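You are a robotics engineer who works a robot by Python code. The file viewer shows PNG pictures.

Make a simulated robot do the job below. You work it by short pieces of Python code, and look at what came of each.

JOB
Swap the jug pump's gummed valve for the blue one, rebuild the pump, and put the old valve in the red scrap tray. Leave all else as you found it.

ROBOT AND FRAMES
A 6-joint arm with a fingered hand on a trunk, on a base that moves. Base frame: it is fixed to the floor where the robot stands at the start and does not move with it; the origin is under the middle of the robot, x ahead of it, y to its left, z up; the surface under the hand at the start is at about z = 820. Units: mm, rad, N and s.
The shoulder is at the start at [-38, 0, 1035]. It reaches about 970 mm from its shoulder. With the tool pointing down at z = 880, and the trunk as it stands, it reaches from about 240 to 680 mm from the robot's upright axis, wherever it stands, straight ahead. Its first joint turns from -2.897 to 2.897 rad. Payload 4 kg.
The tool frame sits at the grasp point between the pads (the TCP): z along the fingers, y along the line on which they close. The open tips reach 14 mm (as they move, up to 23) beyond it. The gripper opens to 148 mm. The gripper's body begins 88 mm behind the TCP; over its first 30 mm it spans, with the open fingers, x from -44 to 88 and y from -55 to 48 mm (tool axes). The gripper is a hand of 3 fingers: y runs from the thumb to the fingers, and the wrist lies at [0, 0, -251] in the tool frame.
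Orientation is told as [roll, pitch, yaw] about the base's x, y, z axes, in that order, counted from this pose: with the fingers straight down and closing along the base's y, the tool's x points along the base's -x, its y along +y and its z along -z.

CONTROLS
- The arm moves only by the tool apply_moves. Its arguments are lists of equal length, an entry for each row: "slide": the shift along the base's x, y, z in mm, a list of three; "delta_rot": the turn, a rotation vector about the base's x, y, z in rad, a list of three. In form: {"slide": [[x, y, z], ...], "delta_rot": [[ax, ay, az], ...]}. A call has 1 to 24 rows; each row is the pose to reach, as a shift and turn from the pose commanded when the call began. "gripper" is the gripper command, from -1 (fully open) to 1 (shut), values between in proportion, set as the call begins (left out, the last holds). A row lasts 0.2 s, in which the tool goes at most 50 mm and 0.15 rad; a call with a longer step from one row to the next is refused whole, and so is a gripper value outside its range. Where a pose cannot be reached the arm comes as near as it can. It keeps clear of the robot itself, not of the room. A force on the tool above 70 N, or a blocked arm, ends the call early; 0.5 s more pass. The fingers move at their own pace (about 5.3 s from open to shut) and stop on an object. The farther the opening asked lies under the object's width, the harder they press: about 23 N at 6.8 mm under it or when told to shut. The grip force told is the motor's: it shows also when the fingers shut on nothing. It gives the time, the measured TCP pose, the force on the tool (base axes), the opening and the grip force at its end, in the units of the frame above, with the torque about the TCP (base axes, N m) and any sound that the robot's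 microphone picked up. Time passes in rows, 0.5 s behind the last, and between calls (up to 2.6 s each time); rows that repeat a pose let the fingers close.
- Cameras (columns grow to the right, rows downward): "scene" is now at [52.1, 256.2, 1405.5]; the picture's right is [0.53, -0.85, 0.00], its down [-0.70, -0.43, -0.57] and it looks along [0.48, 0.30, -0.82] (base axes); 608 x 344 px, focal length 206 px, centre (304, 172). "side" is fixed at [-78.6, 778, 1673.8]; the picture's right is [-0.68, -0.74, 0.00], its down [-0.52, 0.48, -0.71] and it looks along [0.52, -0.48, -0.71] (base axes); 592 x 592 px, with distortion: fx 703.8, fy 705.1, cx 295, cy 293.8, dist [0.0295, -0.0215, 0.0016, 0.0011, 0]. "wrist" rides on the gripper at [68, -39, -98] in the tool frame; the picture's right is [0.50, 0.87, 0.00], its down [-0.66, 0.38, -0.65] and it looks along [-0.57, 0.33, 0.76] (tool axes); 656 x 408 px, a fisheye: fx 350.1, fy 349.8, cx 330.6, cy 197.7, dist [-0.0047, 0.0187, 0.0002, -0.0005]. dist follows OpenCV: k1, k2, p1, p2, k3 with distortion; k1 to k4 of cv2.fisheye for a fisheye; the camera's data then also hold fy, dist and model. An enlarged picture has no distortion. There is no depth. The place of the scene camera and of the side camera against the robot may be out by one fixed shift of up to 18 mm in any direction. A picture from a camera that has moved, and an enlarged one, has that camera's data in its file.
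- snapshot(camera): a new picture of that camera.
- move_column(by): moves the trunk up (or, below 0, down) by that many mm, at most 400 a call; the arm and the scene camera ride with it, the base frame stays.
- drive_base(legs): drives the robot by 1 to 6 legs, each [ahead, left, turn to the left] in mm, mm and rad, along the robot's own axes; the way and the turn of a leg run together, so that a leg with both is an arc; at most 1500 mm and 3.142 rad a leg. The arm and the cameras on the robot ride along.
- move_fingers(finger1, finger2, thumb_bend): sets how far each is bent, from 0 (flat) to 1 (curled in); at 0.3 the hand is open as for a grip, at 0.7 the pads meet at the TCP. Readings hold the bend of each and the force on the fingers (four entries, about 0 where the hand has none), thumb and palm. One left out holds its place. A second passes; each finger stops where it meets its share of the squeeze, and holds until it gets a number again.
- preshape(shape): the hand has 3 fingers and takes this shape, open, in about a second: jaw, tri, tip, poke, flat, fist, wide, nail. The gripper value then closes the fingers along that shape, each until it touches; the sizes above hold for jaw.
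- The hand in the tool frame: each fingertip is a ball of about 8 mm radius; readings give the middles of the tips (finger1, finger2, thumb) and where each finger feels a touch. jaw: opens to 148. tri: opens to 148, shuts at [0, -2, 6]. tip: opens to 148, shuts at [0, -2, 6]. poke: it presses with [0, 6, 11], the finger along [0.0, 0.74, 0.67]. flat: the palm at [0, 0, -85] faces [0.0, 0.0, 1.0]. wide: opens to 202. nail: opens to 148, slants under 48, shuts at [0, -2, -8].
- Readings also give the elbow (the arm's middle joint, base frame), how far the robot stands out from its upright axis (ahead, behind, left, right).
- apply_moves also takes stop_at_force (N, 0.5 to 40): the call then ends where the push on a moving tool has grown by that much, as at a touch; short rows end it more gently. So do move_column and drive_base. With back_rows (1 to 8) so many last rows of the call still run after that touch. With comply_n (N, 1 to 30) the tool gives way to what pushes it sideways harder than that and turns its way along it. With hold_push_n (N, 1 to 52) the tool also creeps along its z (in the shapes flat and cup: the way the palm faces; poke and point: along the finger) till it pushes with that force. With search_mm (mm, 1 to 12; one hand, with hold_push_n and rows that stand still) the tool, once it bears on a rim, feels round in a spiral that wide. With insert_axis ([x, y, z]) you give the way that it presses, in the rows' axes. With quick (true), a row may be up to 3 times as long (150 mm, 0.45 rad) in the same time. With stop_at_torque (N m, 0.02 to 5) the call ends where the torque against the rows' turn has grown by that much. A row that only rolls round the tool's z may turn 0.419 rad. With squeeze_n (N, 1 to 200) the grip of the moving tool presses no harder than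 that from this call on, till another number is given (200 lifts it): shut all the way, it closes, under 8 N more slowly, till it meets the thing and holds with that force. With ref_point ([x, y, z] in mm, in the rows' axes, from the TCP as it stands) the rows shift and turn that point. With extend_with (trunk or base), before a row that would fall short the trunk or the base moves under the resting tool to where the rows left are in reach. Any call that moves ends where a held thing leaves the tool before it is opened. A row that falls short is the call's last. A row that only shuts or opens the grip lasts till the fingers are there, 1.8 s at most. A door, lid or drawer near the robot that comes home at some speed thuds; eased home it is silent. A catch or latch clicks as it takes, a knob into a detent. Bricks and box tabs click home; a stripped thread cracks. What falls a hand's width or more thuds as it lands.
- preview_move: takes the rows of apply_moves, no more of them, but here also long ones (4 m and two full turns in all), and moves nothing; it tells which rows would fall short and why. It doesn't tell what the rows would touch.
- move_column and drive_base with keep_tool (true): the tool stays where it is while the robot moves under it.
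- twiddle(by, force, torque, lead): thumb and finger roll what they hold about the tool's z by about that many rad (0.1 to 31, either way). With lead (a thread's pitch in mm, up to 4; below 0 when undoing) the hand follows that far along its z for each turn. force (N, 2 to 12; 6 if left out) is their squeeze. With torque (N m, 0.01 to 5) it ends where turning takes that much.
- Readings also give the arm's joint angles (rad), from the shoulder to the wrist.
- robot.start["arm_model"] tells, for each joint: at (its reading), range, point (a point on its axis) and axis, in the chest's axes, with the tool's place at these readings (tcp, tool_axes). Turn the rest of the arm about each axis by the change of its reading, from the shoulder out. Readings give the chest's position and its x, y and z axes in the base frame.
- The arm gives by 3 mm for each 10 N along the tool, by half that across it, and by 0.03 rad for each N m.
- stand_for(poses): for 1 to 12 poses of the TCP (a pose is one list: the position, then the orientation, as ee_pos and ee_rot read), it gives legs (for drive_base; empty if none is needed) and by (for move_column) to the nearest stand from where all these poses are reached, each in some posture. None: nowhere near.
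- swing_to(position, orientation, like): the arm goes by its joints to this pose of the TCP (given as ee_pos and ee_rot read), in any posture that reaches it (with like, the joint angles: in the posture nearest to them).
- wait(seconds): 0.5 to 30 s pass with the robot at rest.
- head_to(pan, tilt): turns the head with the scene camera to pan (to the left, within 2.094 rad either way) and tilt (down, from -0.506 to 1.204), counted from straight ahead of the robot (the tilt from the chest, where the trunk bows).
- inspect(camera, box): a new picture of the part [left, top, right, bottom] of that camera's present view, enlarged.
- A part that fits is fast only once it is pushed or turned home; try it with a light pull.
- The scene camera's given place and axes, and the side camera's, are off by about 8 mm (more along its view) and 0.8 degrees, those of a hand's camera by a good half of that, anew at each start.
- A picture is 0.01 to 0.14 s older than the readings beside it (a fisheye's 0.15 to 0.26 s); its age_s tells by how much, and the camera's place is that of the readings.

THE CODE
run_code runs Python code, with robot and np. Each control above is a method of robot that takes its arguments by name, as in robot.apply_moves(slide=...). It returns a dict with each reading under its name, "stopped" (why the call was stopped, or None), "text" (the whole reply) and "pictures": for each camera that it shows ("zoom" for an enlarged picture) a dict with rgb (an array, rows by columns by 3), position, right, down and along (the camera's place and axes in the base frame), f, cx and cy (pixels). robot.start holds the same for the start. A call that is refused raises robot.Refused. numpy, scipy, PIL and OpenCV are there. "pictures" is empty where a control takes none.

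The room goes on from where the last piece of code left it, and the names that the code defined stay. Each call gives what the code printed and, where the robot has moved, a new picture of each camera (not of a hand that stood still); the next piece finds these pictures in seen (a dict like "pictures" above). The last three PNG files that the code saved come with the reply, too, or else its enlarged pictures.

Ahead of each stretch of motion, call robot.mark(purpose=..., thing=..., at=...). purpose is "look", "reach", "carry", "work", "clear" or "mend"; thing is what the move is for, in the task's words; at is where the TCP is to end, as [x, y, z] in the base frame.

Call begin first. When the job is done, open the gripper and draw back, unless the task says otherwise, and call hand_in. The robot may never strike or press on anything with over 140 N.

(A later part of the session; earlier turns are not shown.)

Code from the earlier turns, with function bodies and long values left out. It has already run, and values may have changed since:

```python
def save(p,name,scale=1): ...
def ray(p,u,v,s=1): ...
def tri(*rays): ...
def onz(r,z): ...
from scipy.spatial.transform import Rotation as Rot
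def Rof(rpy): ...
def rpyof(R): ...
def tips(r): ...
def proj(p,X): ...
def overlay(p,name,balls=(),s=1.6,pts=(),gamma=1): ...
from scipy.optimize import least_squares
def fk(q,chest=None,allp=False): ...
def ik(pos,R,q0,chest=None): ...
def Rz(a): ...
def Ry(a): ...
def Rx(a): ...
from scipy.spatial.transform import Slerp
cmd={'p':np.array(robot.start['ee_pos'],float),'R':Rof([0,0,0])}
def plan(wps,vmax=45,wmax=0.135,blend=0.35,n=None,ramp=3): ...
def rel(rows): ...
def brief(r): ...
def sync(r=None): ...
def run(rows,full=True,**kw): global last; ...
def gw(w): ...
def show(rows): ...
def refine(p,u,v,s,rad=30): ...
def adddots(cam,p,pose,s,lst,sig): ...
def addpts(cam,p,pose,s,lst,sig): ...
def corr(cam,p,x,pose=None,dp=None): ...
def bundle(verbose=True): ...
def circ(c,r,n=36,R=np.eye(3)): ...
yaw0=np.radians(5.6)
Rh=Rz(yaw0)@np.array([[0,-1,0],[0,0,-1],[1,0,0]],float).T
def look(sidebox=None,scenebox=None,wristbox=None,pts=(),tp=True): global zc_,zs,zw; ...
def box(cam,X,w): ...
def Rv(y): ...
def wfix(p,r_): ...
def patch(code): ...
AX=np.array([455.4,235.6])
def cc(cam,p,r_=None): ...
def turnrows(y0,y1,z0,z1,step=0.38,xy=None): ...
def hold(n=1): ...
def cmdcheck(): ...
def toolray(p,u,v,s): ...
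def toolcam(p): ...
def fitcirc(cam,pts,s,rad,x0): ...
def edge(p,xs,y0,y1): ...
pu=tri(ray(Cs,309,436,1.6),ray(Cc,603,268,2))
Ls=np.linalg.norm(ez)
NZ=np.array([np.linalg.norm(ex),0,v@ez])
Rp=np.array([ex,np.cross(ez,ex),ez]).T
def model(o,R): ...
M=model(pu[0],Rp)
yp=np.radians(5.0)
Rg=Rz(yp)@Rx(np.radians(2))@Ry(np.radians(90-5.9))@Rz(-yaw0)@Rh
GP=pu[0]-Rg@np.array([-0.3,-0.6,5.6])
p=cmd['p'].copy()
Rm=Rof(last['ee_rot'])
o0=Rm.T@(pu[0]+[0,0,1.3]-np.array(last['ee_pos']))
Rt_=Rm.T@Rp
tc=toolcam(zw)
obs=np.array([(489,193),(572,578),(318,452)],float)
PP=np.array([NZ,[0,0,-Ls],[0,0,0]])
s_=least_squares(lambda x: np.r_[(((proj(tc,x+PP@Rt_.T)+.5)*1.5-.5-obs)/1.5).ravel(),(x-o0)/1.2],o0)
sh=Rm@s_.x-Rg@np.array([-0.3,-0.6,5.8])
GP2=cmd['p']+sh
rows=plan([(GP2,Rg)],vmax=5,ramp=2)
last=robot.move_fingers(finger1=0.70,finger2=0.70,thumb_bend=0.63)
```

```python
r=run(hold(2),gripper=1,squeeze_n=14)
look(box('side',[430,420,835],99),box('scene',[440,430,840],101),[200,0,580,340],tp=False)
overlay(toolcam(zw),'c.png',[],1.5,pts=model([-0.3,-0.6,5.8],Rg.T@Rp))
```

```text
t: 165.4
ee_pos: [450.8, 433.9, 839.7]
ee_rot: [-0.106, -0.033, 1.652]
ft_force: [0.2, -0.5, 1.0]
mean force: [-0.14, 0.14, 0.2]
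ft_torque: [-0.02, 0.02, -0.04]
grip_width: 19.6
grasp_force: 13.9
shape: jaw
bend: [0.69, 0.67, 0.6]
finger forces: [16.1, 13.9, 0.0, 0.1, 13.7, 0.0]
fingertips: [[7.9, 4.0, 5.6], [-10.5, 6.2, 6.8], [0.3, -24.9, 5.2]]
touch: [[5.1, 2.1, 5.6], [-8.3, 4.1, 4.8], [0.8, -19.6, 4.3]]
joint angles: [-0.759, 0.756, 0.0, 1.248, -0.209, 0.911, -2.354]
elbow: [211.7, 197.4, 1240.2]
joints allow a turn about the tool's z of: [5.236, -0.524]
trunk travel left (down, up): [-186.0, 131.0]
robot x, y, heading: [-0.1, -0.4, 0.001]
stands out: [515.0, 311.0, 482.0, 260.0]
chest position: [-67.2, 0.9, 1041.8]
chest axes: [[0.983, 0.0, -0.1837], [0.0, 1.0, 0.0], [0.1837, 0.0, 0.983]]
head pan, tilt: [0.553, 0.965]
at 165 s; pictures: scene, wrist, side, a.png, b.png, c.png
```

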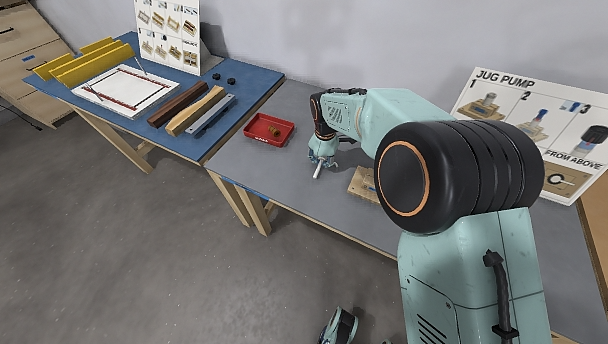

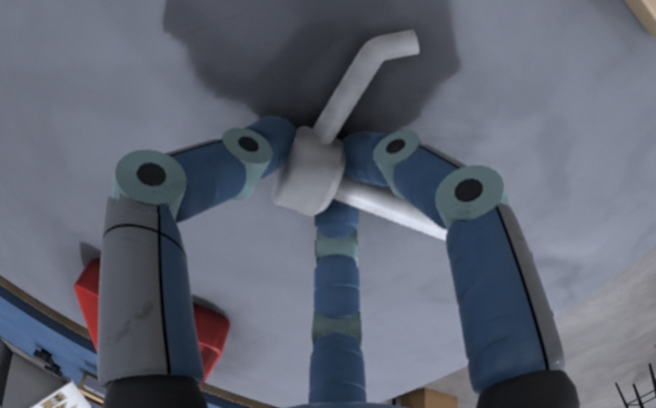

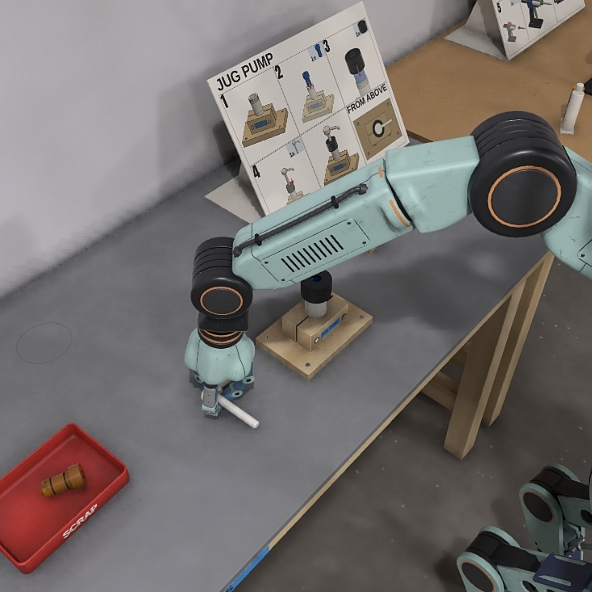

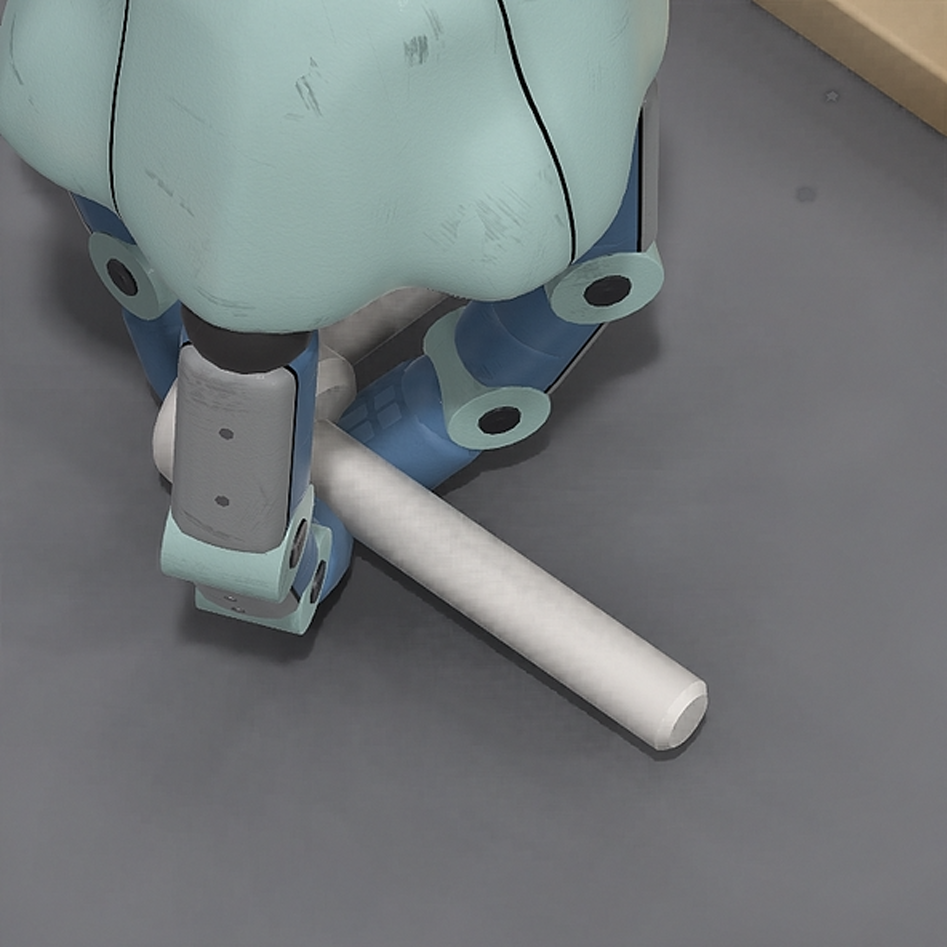

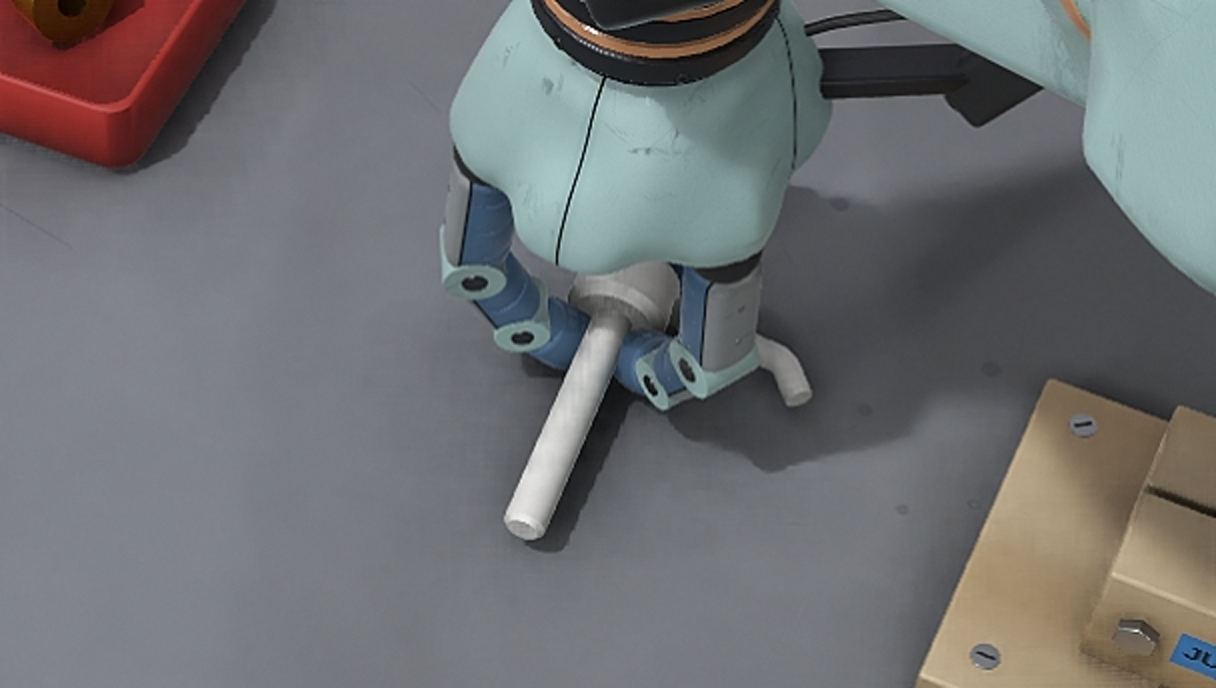

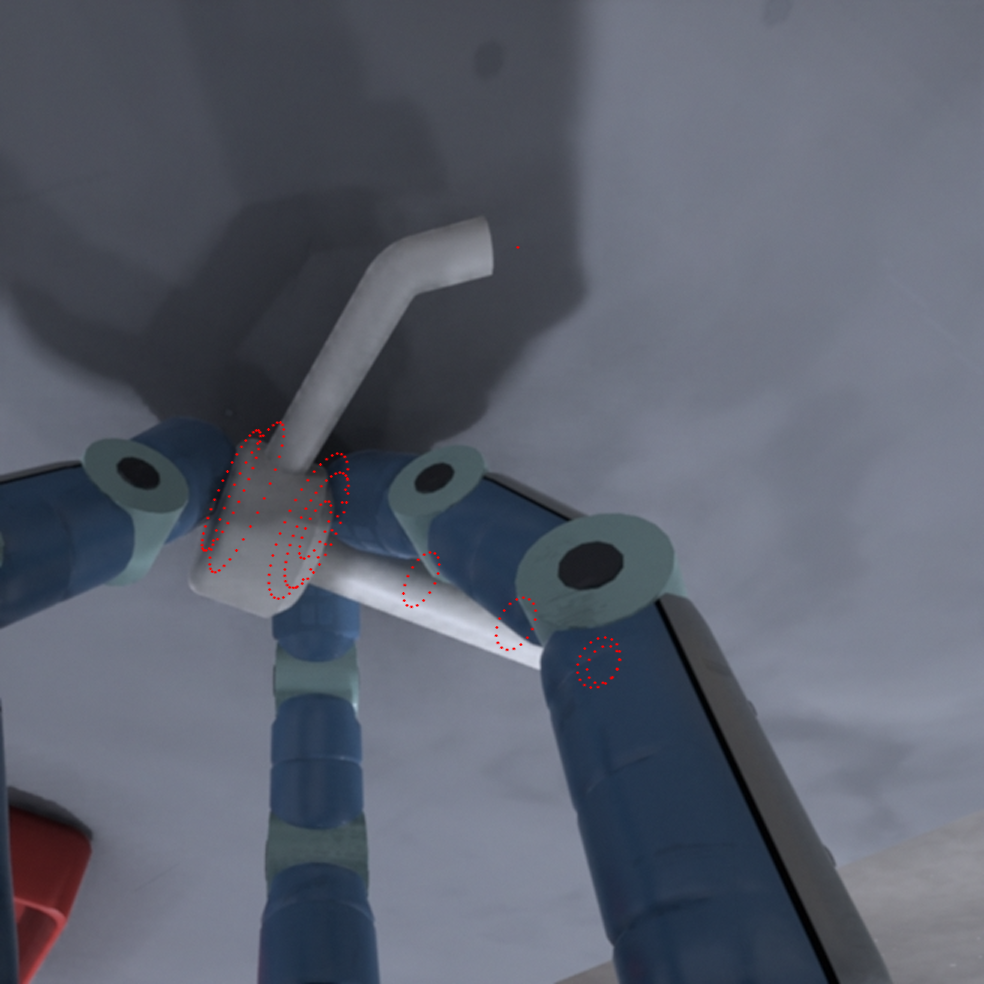

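```python
Cs,Cc=cc('side',zs),cc('scene',zc_)
Rm=Rof(last['ee_rot']); hc=pu[0]-Rm@np.array([-0.6,-1.3,5.5])
tc=toolcam(zw)
def fitpl(obs,o0,R0_,hand=None):
    def f(x):
        R=Rot.from_rotvec(x[3:]).as_matrix()@R0_; out=[]
        for cam,P,uv,s,sig in obs:
            X=x[:3]+R@np.array(P)
            if cam is tc: X=hand[1].T@(X-hand[0])
            out+=list(((proj(cam,X)[0]+.5)*s-.5-uv)/sig)
        return out
    s_=least_squares(f,np.r_[o0,0,0,0]); print(s_.fun.round(1)); return s_.x[:3],Rot.from_rotvec(s_.x[3:]).as_matrix()@R0_
o,R_=fitpl([(Cs,[0,0,-Ls],(688,721),1.6,1),(Cc,[0,0,-Ls],(523,530),2,1),(Cc,[0,0,0],(611,322),2,1.5),(Cs,[0,0,0],(305,450),1.6,5),(Cc,NZ,(798,398),2,1.5),(tc,NZ,(488,245),1.5,3),(tc,[0,0,0],(299,545),1.5,5)],pu[0],Rp,(hc,Rm))
oT=Rm.T@(o-hc); RT=Rm.T@R_; print(oT,RT)
overlay(Cs,'a.png',[],1.6,pts=model(o,R_)); overlay(tc,'c.png',[],1.5,pts=model(oT,RT))
Rgoal=Rz(yaw0-np.pi/2); Ri=Rgoal@RT.T; print(Ri)
PI=np.array([455.3,235.6,941+Ls+16])-Ri@oT; print(PI)
sl=Slerp([0,1],Rot.from_matrix([cmd['R'],Ri]))
rows=plan([(cmd['p']+[0,0,55],None),([455,385,1015],sl(0.42).as_matrix()),(PI+[2,25,22],sl(0.96).as_matrix()),(PI,Ri)],vmax=36,wmax=0.115)
show(rows+[(PI-[0,0,70],Ri)]); print(robot.preview_move(**rel(rows+[(PI-[0,0,70],Ri)]))['text'])
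```

```text
[-0.1 -0.6 -1.6  1.1  0.5 -0.6 -0.7  0.8 -0.3 -0.5 -0.1 -1.   1.4 -0.4]
[-1.61534696 -1.68655288  2.40547232] [[ 0.99221116 -0.07065302 -0.10259227]
 [-0.09796992  0.06605178 -0.99299499]
 [ 0.0769345   0.99531167  0.05861544]]
[[ 0.02650702  0.05617635  0.99806893]
 [-0.99437026  0.10394787  0.02055808]
 [-0.10259227 -0.99299499  0.05861544]]
[ 453.03673524  234.11960872 1030.87926915]
[451. 433. 851.] [ 0.1   0.04 -0.99] [-0.759  0.738  0.     1.243 -0.202  0.931 -2.37 ] 0.0
[451. 433. 874.] [ 0.1   0.04 -0.99] [-0.764  0.71   0.     1.228 -0.198  0.974 -2.375] 0.0
[451. 429. 906.] [ 0.16  0.05 -0.99] [-0.78   0.637  0.     1.278 -0.249  0.959 -2.331] 0.0
[452. 421. 926.] [ 0.26  0.06 -0.96] [-0.802  0.554  0.     1.393 -0.368  0.865 -2.223] 0.0
[453. 413. 946.] [ 0.36  0.06 -0.93] [-0.825  0.481  0.     1.493 -0.508  0.79  -2.093] 0.0
[453. 405. 966.] [ 0.46  0.07 -0.88] [-0.848  0.416  0.     1.584 -0.674  0.735 -1.936] 0.0
[454. 396. 986.] [ 0.55  0.07 -0.83] [-0.871  0.358  0.     1.669 -0.861  0.7   -1.759] 0.0
[ 454.  386. 1001.] [ 0.64  0.07 -0.76] [-0.89   0.309  0.     1.755 -1.069  0.684 -1.559] 0.0
[ 455.  373. 1014.] [ 0.72  0.07 -0.69] [-0.904  0.268  0.     1.843 -1.289  0.689 -1.345] 0.0
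[ 455.  359. 1022.] [ 0.79  0.07 -0.61] [-0.911  0.237  0.     1.935 -1.514  0.721 -1.124] 0.0
[ 455.  343. 1028.] [ 0.85  0.07 -0.52] [-0.911  0.218  0.     2.026 -1.726  0.782 -0.913] 0.0
[ 455.  326. 1033.] [ 0.9   0.06 -0.43] [-0.906  0.21   0.     2.11  -1.906  0.871 -0.731] 0.0
[ 455.  310. 1038.] [ 0.94  0.05 -0.33] [-0.895  0.214  0.     2.184 -2.052  0.981 -0.581] 0.0
[ 455.  294. 1042.] [ 0.97  0.05 -0.23] [-0.878  0.229  0.     2.248 -2.169  1.105 -0.458] 0.0
[ 455.  277. 1047.] [ 0.99  0.04 -0.12] [-0.854  0.256  0.     2.301 -2.265  1.241 -0.354] 0.0
[ 455.  260. 1051.] [ 1.    0.03 -0.01] [-0.821  0.295  0.     2.346 -2.347  1.389 -0.261] 0.0
[ 454.  242. 1038.] [1.   0.02 0.04] [-0.78   0.349  0.     2.386 -2.405  1.493 -0.179] 0.0
[ 453.  234. 1031.] [1.   0.02 0.06] [-0.76   0.377  0.     2.402 -2.429  1.541 -0.142] 0.0
[453. 234. 961.] [1.   0.02 0.06] [-0.734  0.595  0.     2.366 -2.45   1.676 -0.019] 0.0
every row is in reach
fingertips at the last pose, as now bent (base frame): [[459.0, 227.0, 956.0], [460.0, 247.0, 956.0], [456.0, 232.0, 985.0]]
at 165 s; pictures: scene, wrist, side, a.png, c.png
```

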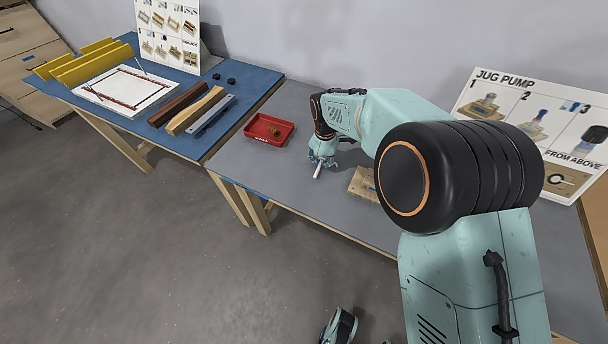

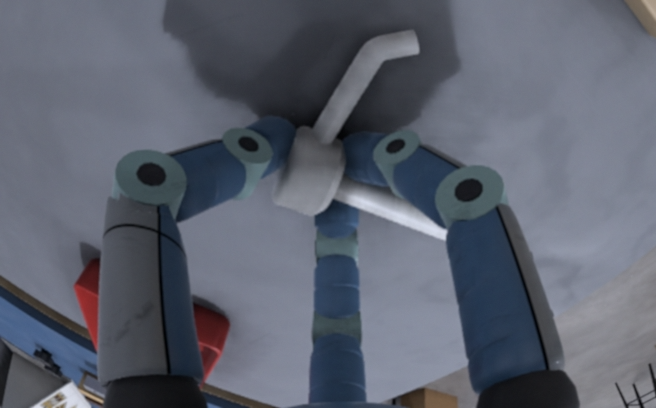

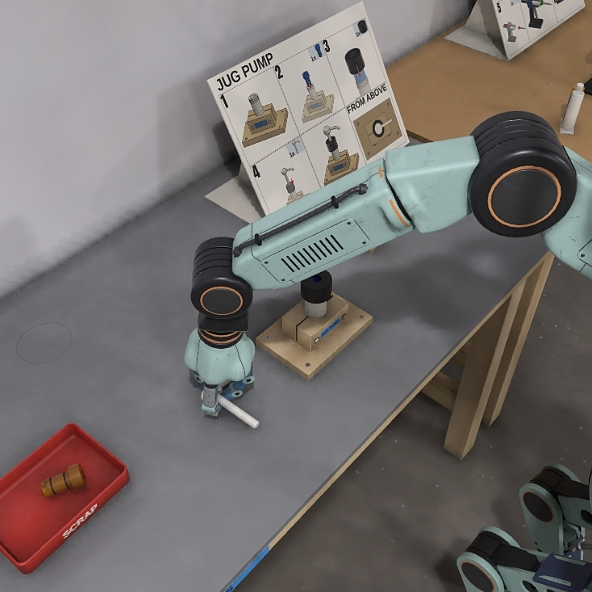

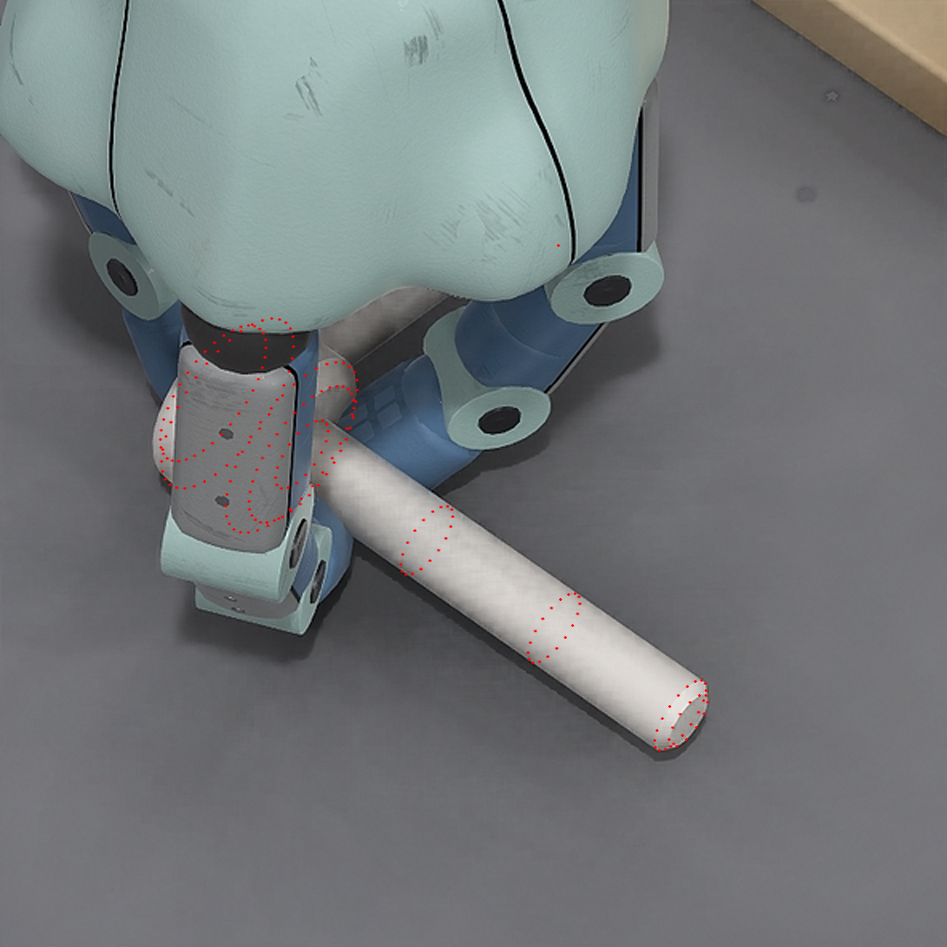

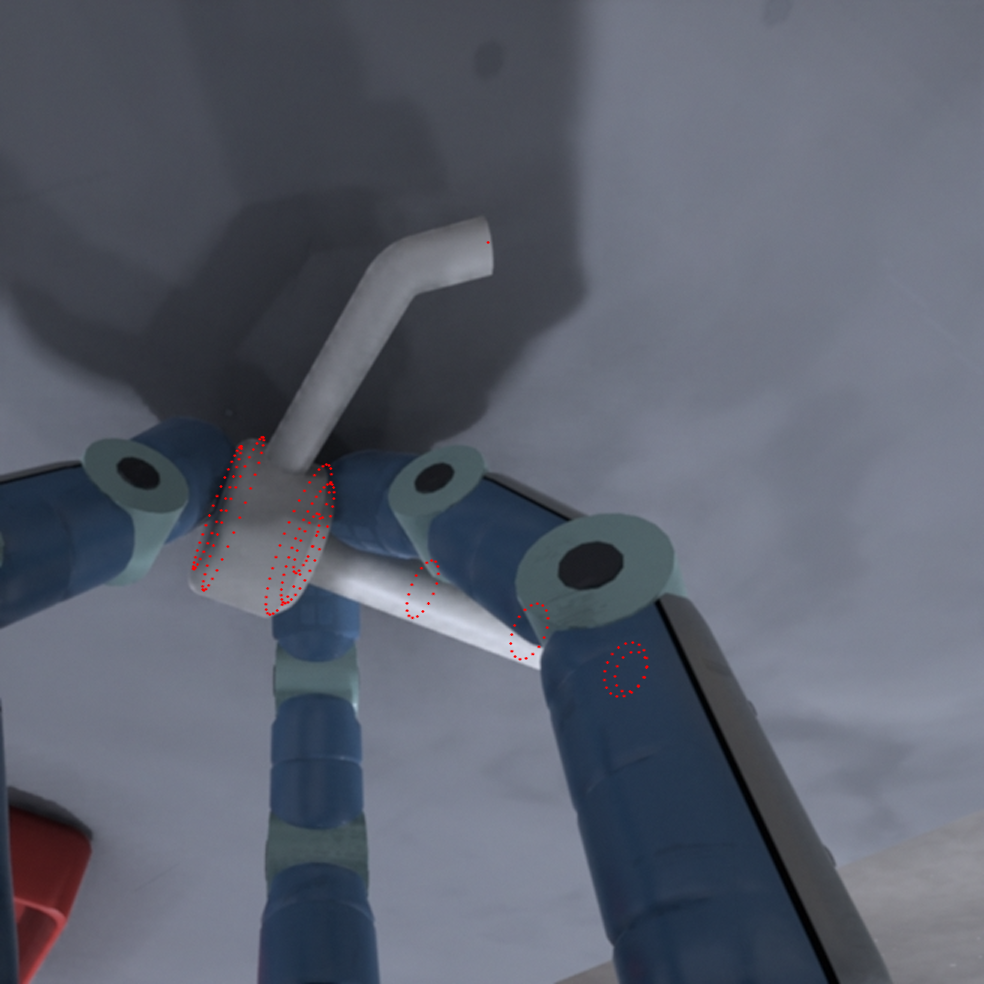

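```python
robot.mark(purpose='carry',thing='pump head',at=PI.tolist())
r=run(rows+[rows[-1]])
look(box('side',[*AX,985],110),box('scene',[*AX,990],101),[200,0,580,340],tp=False)
og=np.array([455.0,235.8,942+Ls+16]); M=model(og,Rgoal)
overlay(cc('side',zs),'a.png',[],1.6,pts=M); overlay(cc('scene',zc_),'b.png',[],2,pts=M); overlay(toolcam(zw),'c.png',[],1.5,pts=model(oT,RT))
```

```text
t: 169.6
ee_pos: [450.0, 232.7, 1028.4]
ee_rot: [-1.63, -0.1, 1.599]
ft_force: [-0.2, -0.9, -0.2]
ft_torque: [0.02, 0.02, -0.01]
grip_width: 18.9
grasp_force: 14.3
shape: jaw
bend: [0.69, 0.67, 0.6]
finger forces: [16.3, 12.8, 0.1, 0.1, 15.0, 0.0]
fingertips: [[8.4, 2.6, 6.4], [-10.7, 5.6, 6.8], [-0.4, -25.3, 5.3]]
touch: [[5.6, 1.3, 6.1], [-6.2, 3.9, 4.2], [2.0, -20.5, 4.8]]
joint angles: [-0.764, 0.382, 0.0, 2.407, -2.428, 1.552, -0.14]
elbow: [145.4, 118.5, 1340.1]
joints allow a turn about the tool's z of: [3.142, -2.793]
trunk travel left (down, up): [-186.0, 131.0]
robot x, y, heading: [-0.1, -0.4, 0.001]
stands out: [469.0, 311.0, 387.0, 260.0]
chest position: [-67.3, 0.8, 1041.8]
chest axes: [[0.983, 0.0, -0.1837], [0.0, 1.0, 0.0001], [0.1837, -0.0001, 0.983]]
head pan, tilt: [0.553, 0.965]
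at 170 s; pictures: scene, wrist, side, a.png, b.png, c.png
```

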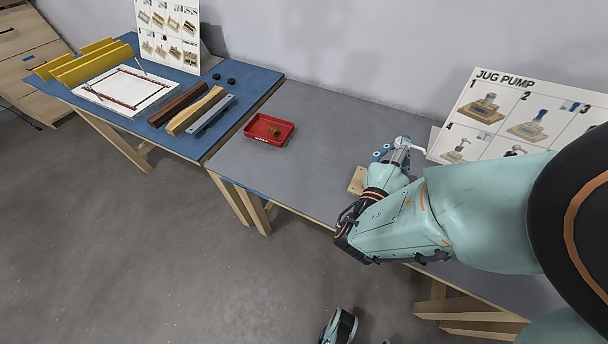

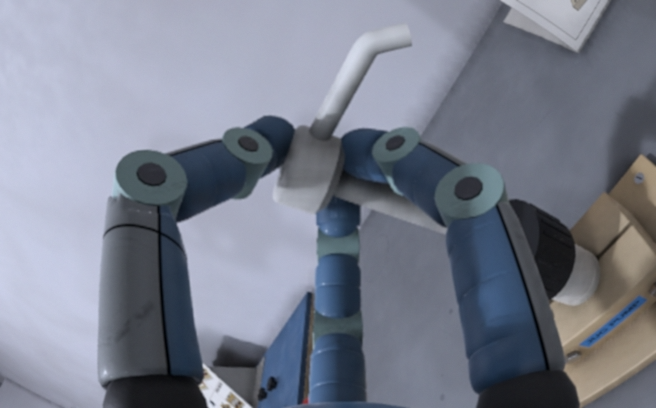

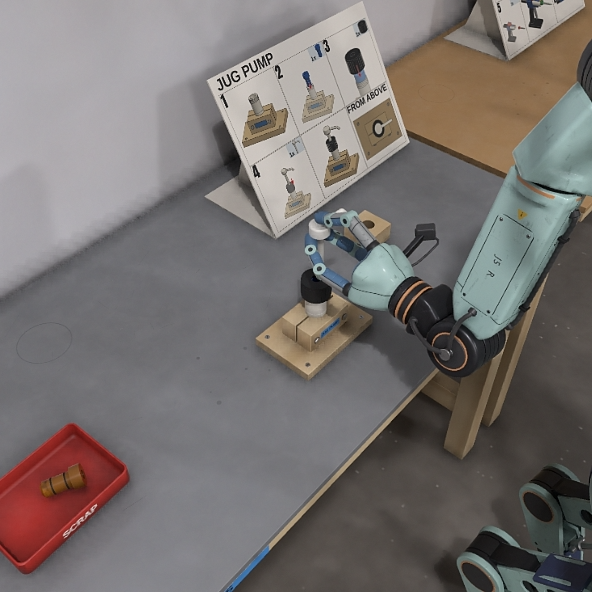

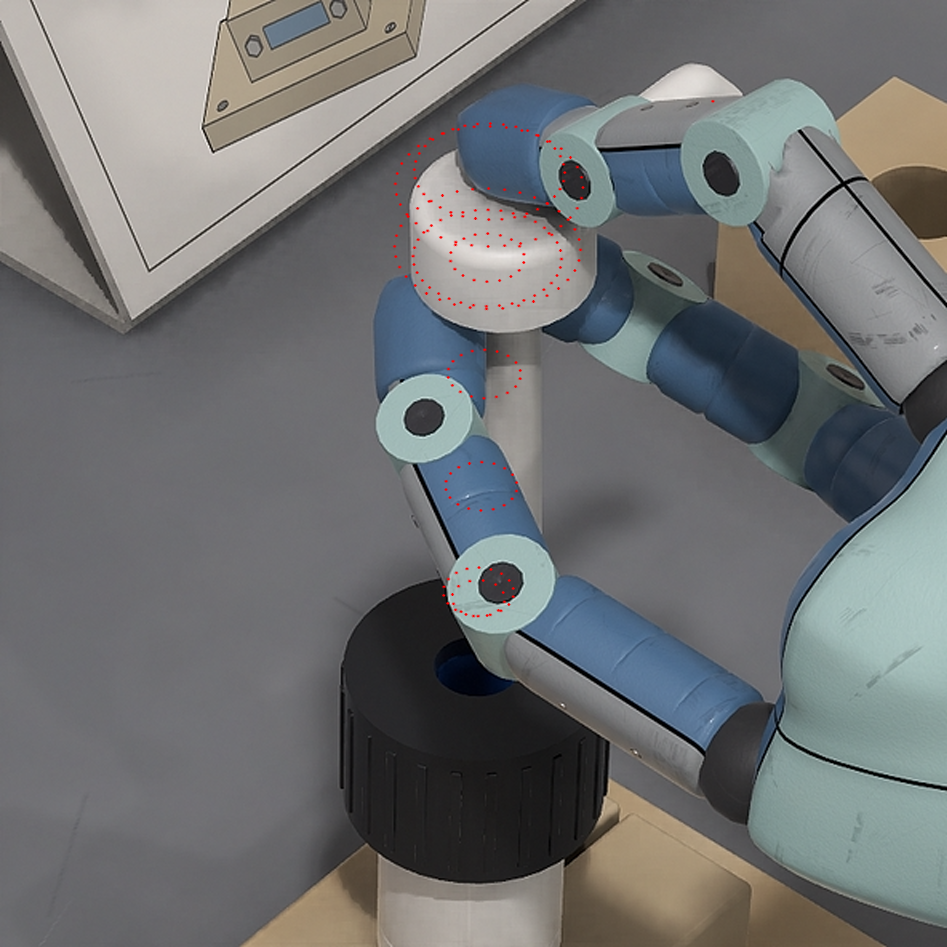

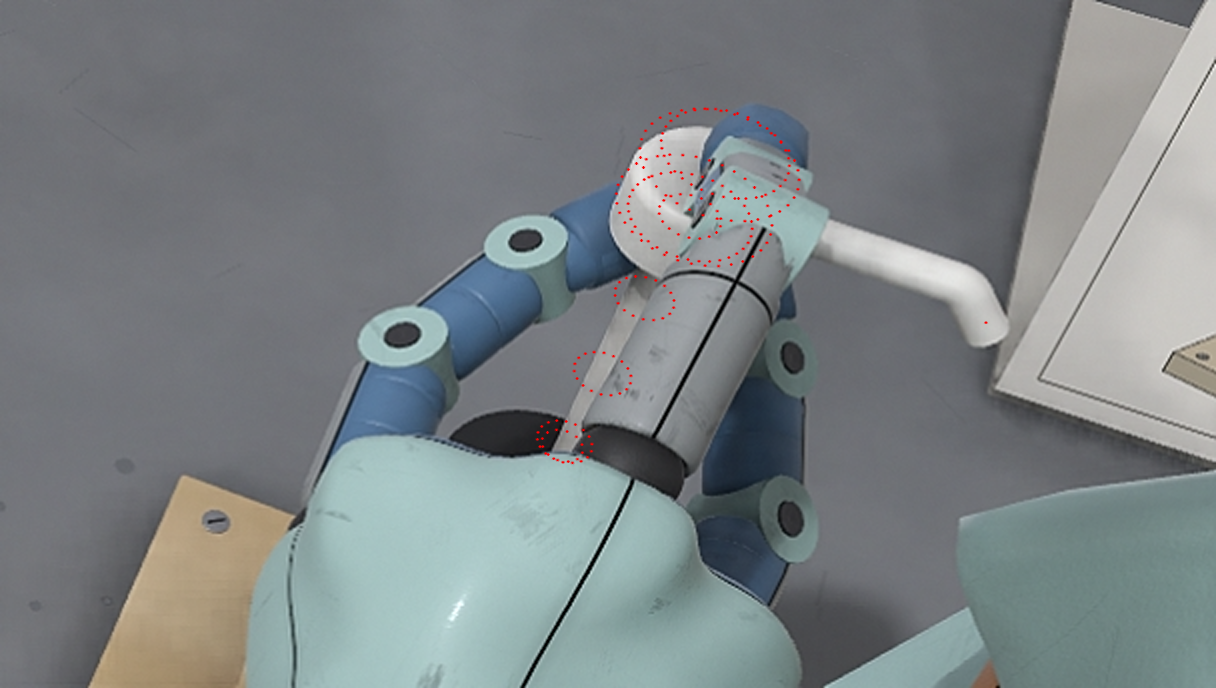

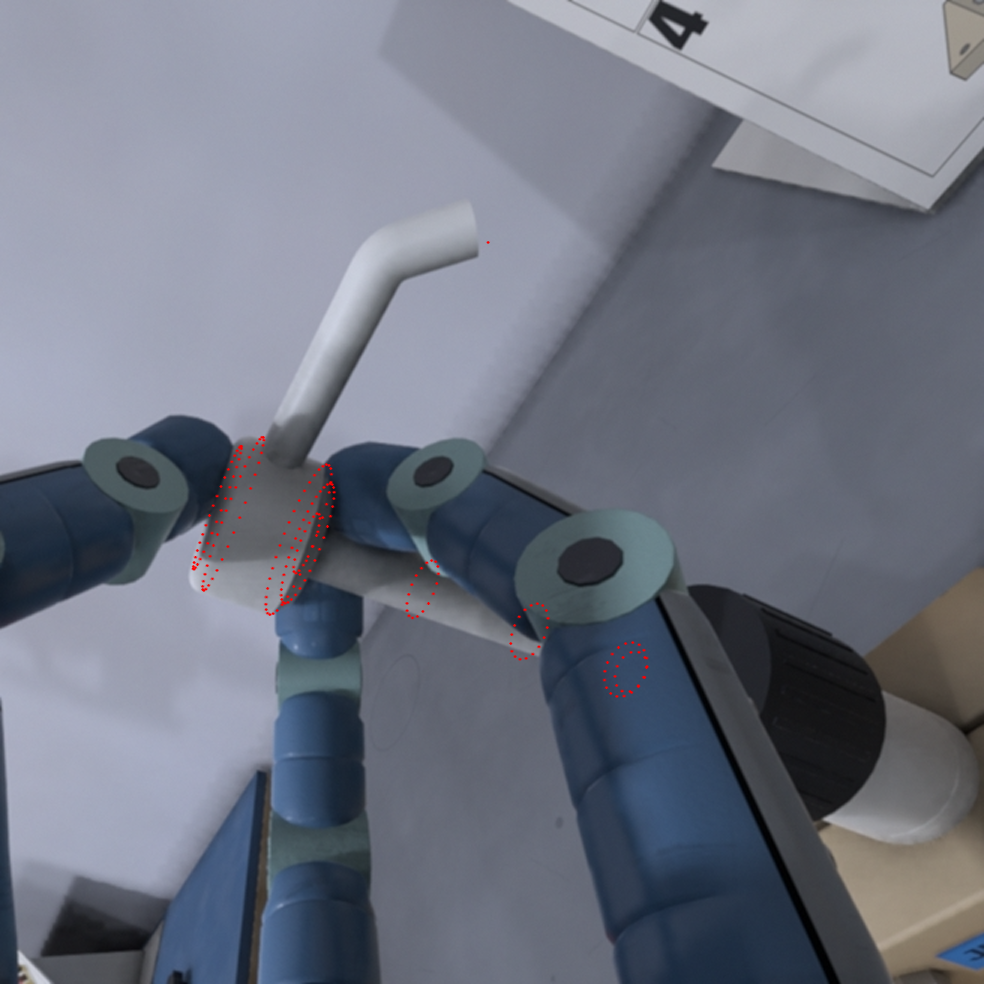

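```python
from scipy.ndimage import map_coordinates, gaussian_filter
def snap(p,s,u,v,n,w=4):
    g=gaussian_filter(np.asarray(p['rgb']).astype(float),(0.6,0.6,0)); n=np.array(n,float); n/=np.linalg.norm(n)
    t=np.arange(-w,w+.01,0.2); pts=(np.array([u,v])+t[:,None]*n+.5)/s-.5
    val=np.stack([map_coordinates(g[...,k],[pts[:,1],pts[:,0]],order=3) for k in range(3)],1)
    d=np.linalg.norm(np.gradient(val,axis=0),axis=1); i=np.argmax(d)
    return tuple(np.array([u,v])+t[i]*n)
def linepts(p,s,a,b,k=5,w=4):
    a,b=np.array(a,float),np.array(b,float); d=b-a; return [snap(p,s,*(a+d*t),(d[1],-d[0]),w) for t in np.linspace(0,1,k)]
def fitaxis(E,o0,R0_,hand0,Rm):
    def f(x):
        R=Rot.from_rotvec(x[3:6]).as_matrix()@R0_; o=x[:3]; out=[]
        for cam,s,uv,kind,par,sig in E:
            ro,rd=ray(cam,*uv,s)
            if cam is tc: ro=x[6:9]+Rm@ro; rd=Rm@rd
            oo,RR=(np.array([455.0,235.8,0]),np.eye(3)) if kind[0]=='F' else (o,R); k=kind.lstrip('F')
            if k=='cyl': n=np.cross(rd,RR[:,2]); out.append((abs((ro-oo)@n)/np.linalg.norm(n)-par)/sig)
            if k=='rim': c=oo+RR[:,2]*par[1]; X=ro+rd*((c-ro)@RR[:,2])/(rd@RR[:,2]); out.append((np.linalg.norm(X-c)-par[0])/sig)
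            if k=='pt': out+=list(np.cross(oo+RR@par-ro,rd)/sig)
        return np.r_[out,(x[6:9]-hand0)/2]
    s_=least_squares(f,np.r_[o0,0,0,0,hand0],loss='soft_l1'); print(s_.fun.round(1))
    return s_.x[:3],Rot.from_rotvec(s_.x[3:6]).as_matrix()@R0_,s_.x[6:9]
Cs,Cc,tc=cc('side',zs),cc('scene',zc_),toolcam(zw); Rm=Rof(last['ee_rot'])
E=[(Cs,1.6,q,'cyl',6.05,.1) for q in linepts(zs,1.6,(541,350),(543,530))]
E+=[(Cs,1.6,snap(zs,1.6,410,245,(1,0)),'cyl',15.1,.15),(Cs,1.6,snap(zs,1.6,596,255,(1,0)),'cyl',15.1,.15)]
E+=[(Cs,1.6,snap(zs,1.6,u,v,n),'rim',(15.1,2.3),.3) for u,v,n in ((505,332,(0,1)),(440,313,(-.6,1)),(570,312,(.6,1)))]
E+=[(Cc,2,q,'cyl',6.05,.1) for q in linepts(zc_,2,(626,290),(556,443))]
E+=[(Cc,2,snap(zc_,2,620,185,(1,.45)),'cyl',15.1,.15),(Cc,2,snap(zc_,2,622,252,(-1,.8)),'rim',(15.1,2.3),.3),(Cc,2,(989,333),'pt',NZ,.6)]
E+=[(tc,1.5,q,'cyl',6.05,.15) for q in linepts(zw,1.5,(325,583),(530,653))]
E+=[(tc,1.5,(474,229),'pt',NZ,.5),(tc,1.5,snap(zw,1.5,232,602,(-.33,1)),'cyl',15.1,.2)]
E+=[(tc,1.5,snap(zw,1.5,915,709,(-.5,1)),'Fcyl',16.8,.5),(tc,1.5,snap(zw,1.5,885,720,(1,0)),'Frim',(23.2,912.0),1.5)]
o,R_,hc=fitaxis(E,og+[-3,0,-3],Rgoal,np.array(last['ee_pos']),Rm)
print('origin',o,'tip',o-R_[:,2]*Ls,'axis',R_[:,2],'spout az',np.degrees(np.arctan2(R_[1,0],R_[0,0])),'hand',hc)
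M=model(o,R_); oT=Rm.T@(o-hc); RT=Rm.T@R_
overlay(Cs,'a.png',[],1.6,pts=M+circ([455,235.8,941.5],7.3)); overlay(Cc,'b.png',[],2,pts=M+circ([455,235.8,941.5],23.2)); overlay(tc,'c.png',[],1.5,pts=model(oT,RT)+[Rm.T@(q-hc) for q in circ([455,235.8,941.5],23.2)+circ([455,235.8,912],23.2)])
```

```text
[-1.2 -0.8  0.3  0.1  0.1 -1.5  0.1  0.2 -0.5 -0.1 -9.1  1.   0.1  0.3 -0.6  0.5  0.6 -0.4 -0.1 -0.4  0.6 -0.1  0.4  0.2 -0.1 -0.  -0.1 -0.2 -2.5
  0.7  0.4  0.3  0.5 -0.1]
origin [ 452.35936797  234.62363572 1030.21118084] tip [452.53118881 231.24419424 954.42595898] axis [-0.00226495  0.04454797  0.99900468] spout az -83.07887125866377 hand [ 450.54454409  233.63641172 1028.20720018]
at 170 s; pictures: a.png, b.png, c.png
```

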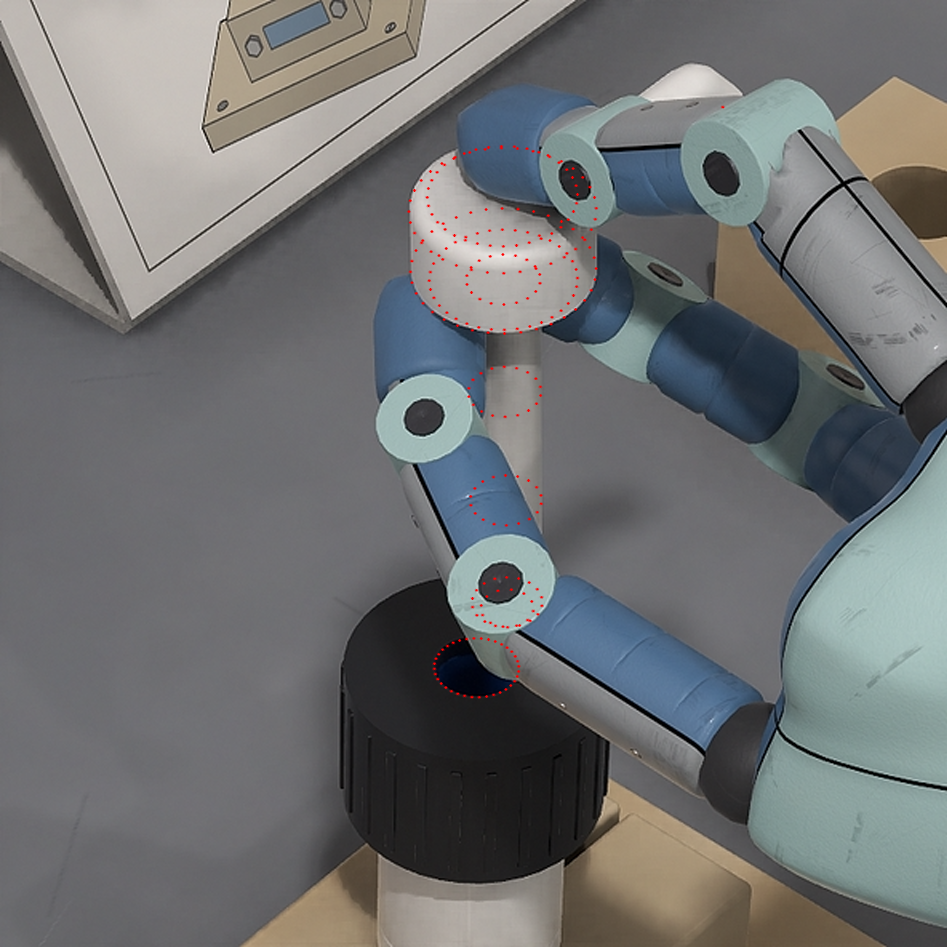

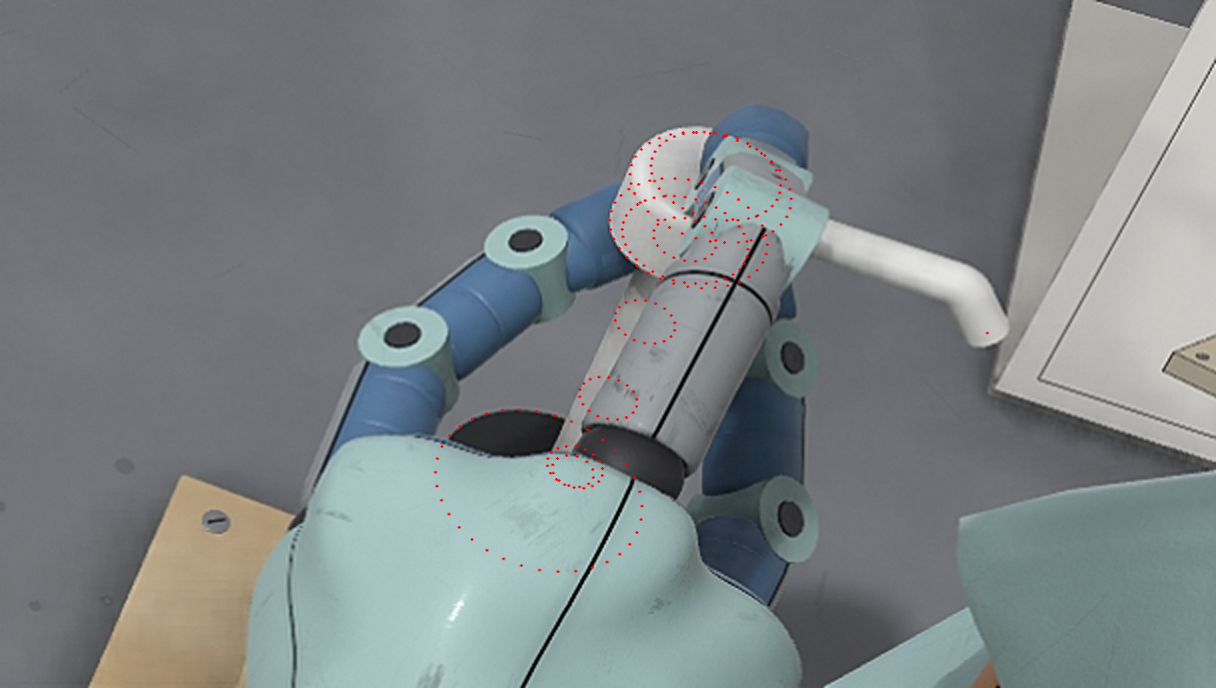

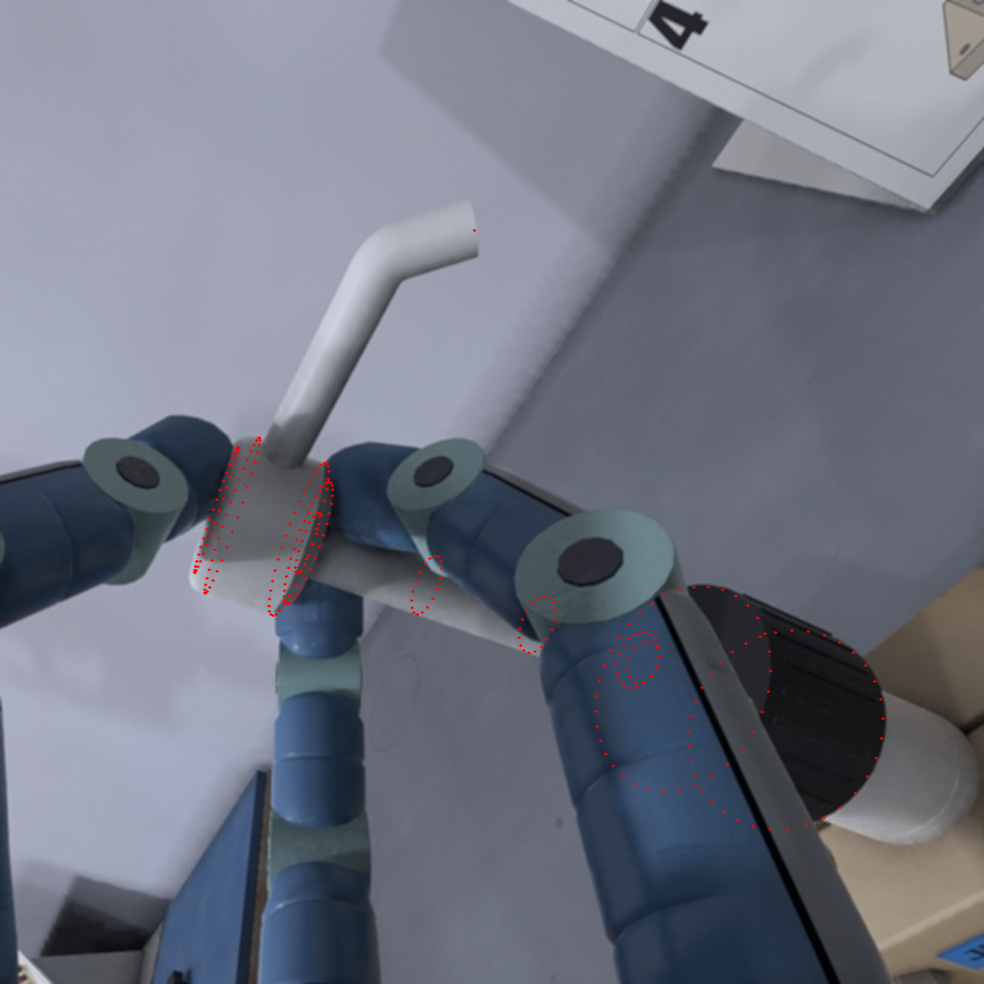

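```python
og=np.array([455.1,235.7,1020.5]); dR=Rgoal@R_.T
P=cmd['p']+(og-dR@(o-hc))-hc; Rn=dR@cmd['R']; print(P-cmd['p'])
robot.mark(purpose='carry',thing='pump head',at=P.tolist())
rows=plan([(P,Rn)],n=4,ramp=2)
r=run(rows+[rows[-1]],False)
look(box('side',[*AX,985],110),box('scene',[*AX,990],101),[200,0,580,340],tp=False)
M=model(og,Rgoal)
overlay(cc('side',zs),'a.png',[],1.6,pts=M); overlay(cc('scene',zc_),'b.png',[],2,pts=M); overlay(toolcam(zw),'c.png',[],1.5,pts=model(oT,RT))
```

```text
[ 2.71590829  1.20858502 -9.74905457]
stopped None; t 170.6; ee_pos [455.0, 235.7, 1018.8]; ee_rot [-1.632, -0.145, 1.574]; ft_force [-1.0, 0.1, -1.1]; ft_torque [0.03, -0.03, -0.05]; grip_width 19.4; grasp_force 13.4; finger forces [16.7, 12.5, 0.0, 0.0, 15.6, 0.0]; fingertips [[8.4, 2.6, 6.4], [-9.9, 6.2, 7.7], [0.1, -26.1, 5.1]]; joint angles [-0.771, 0.421, 0.0, 2.375, -2.391, 1.564, -0.093];
at 171 s; pictures: scene, wrist, side, a.png, b.png, c.png
```

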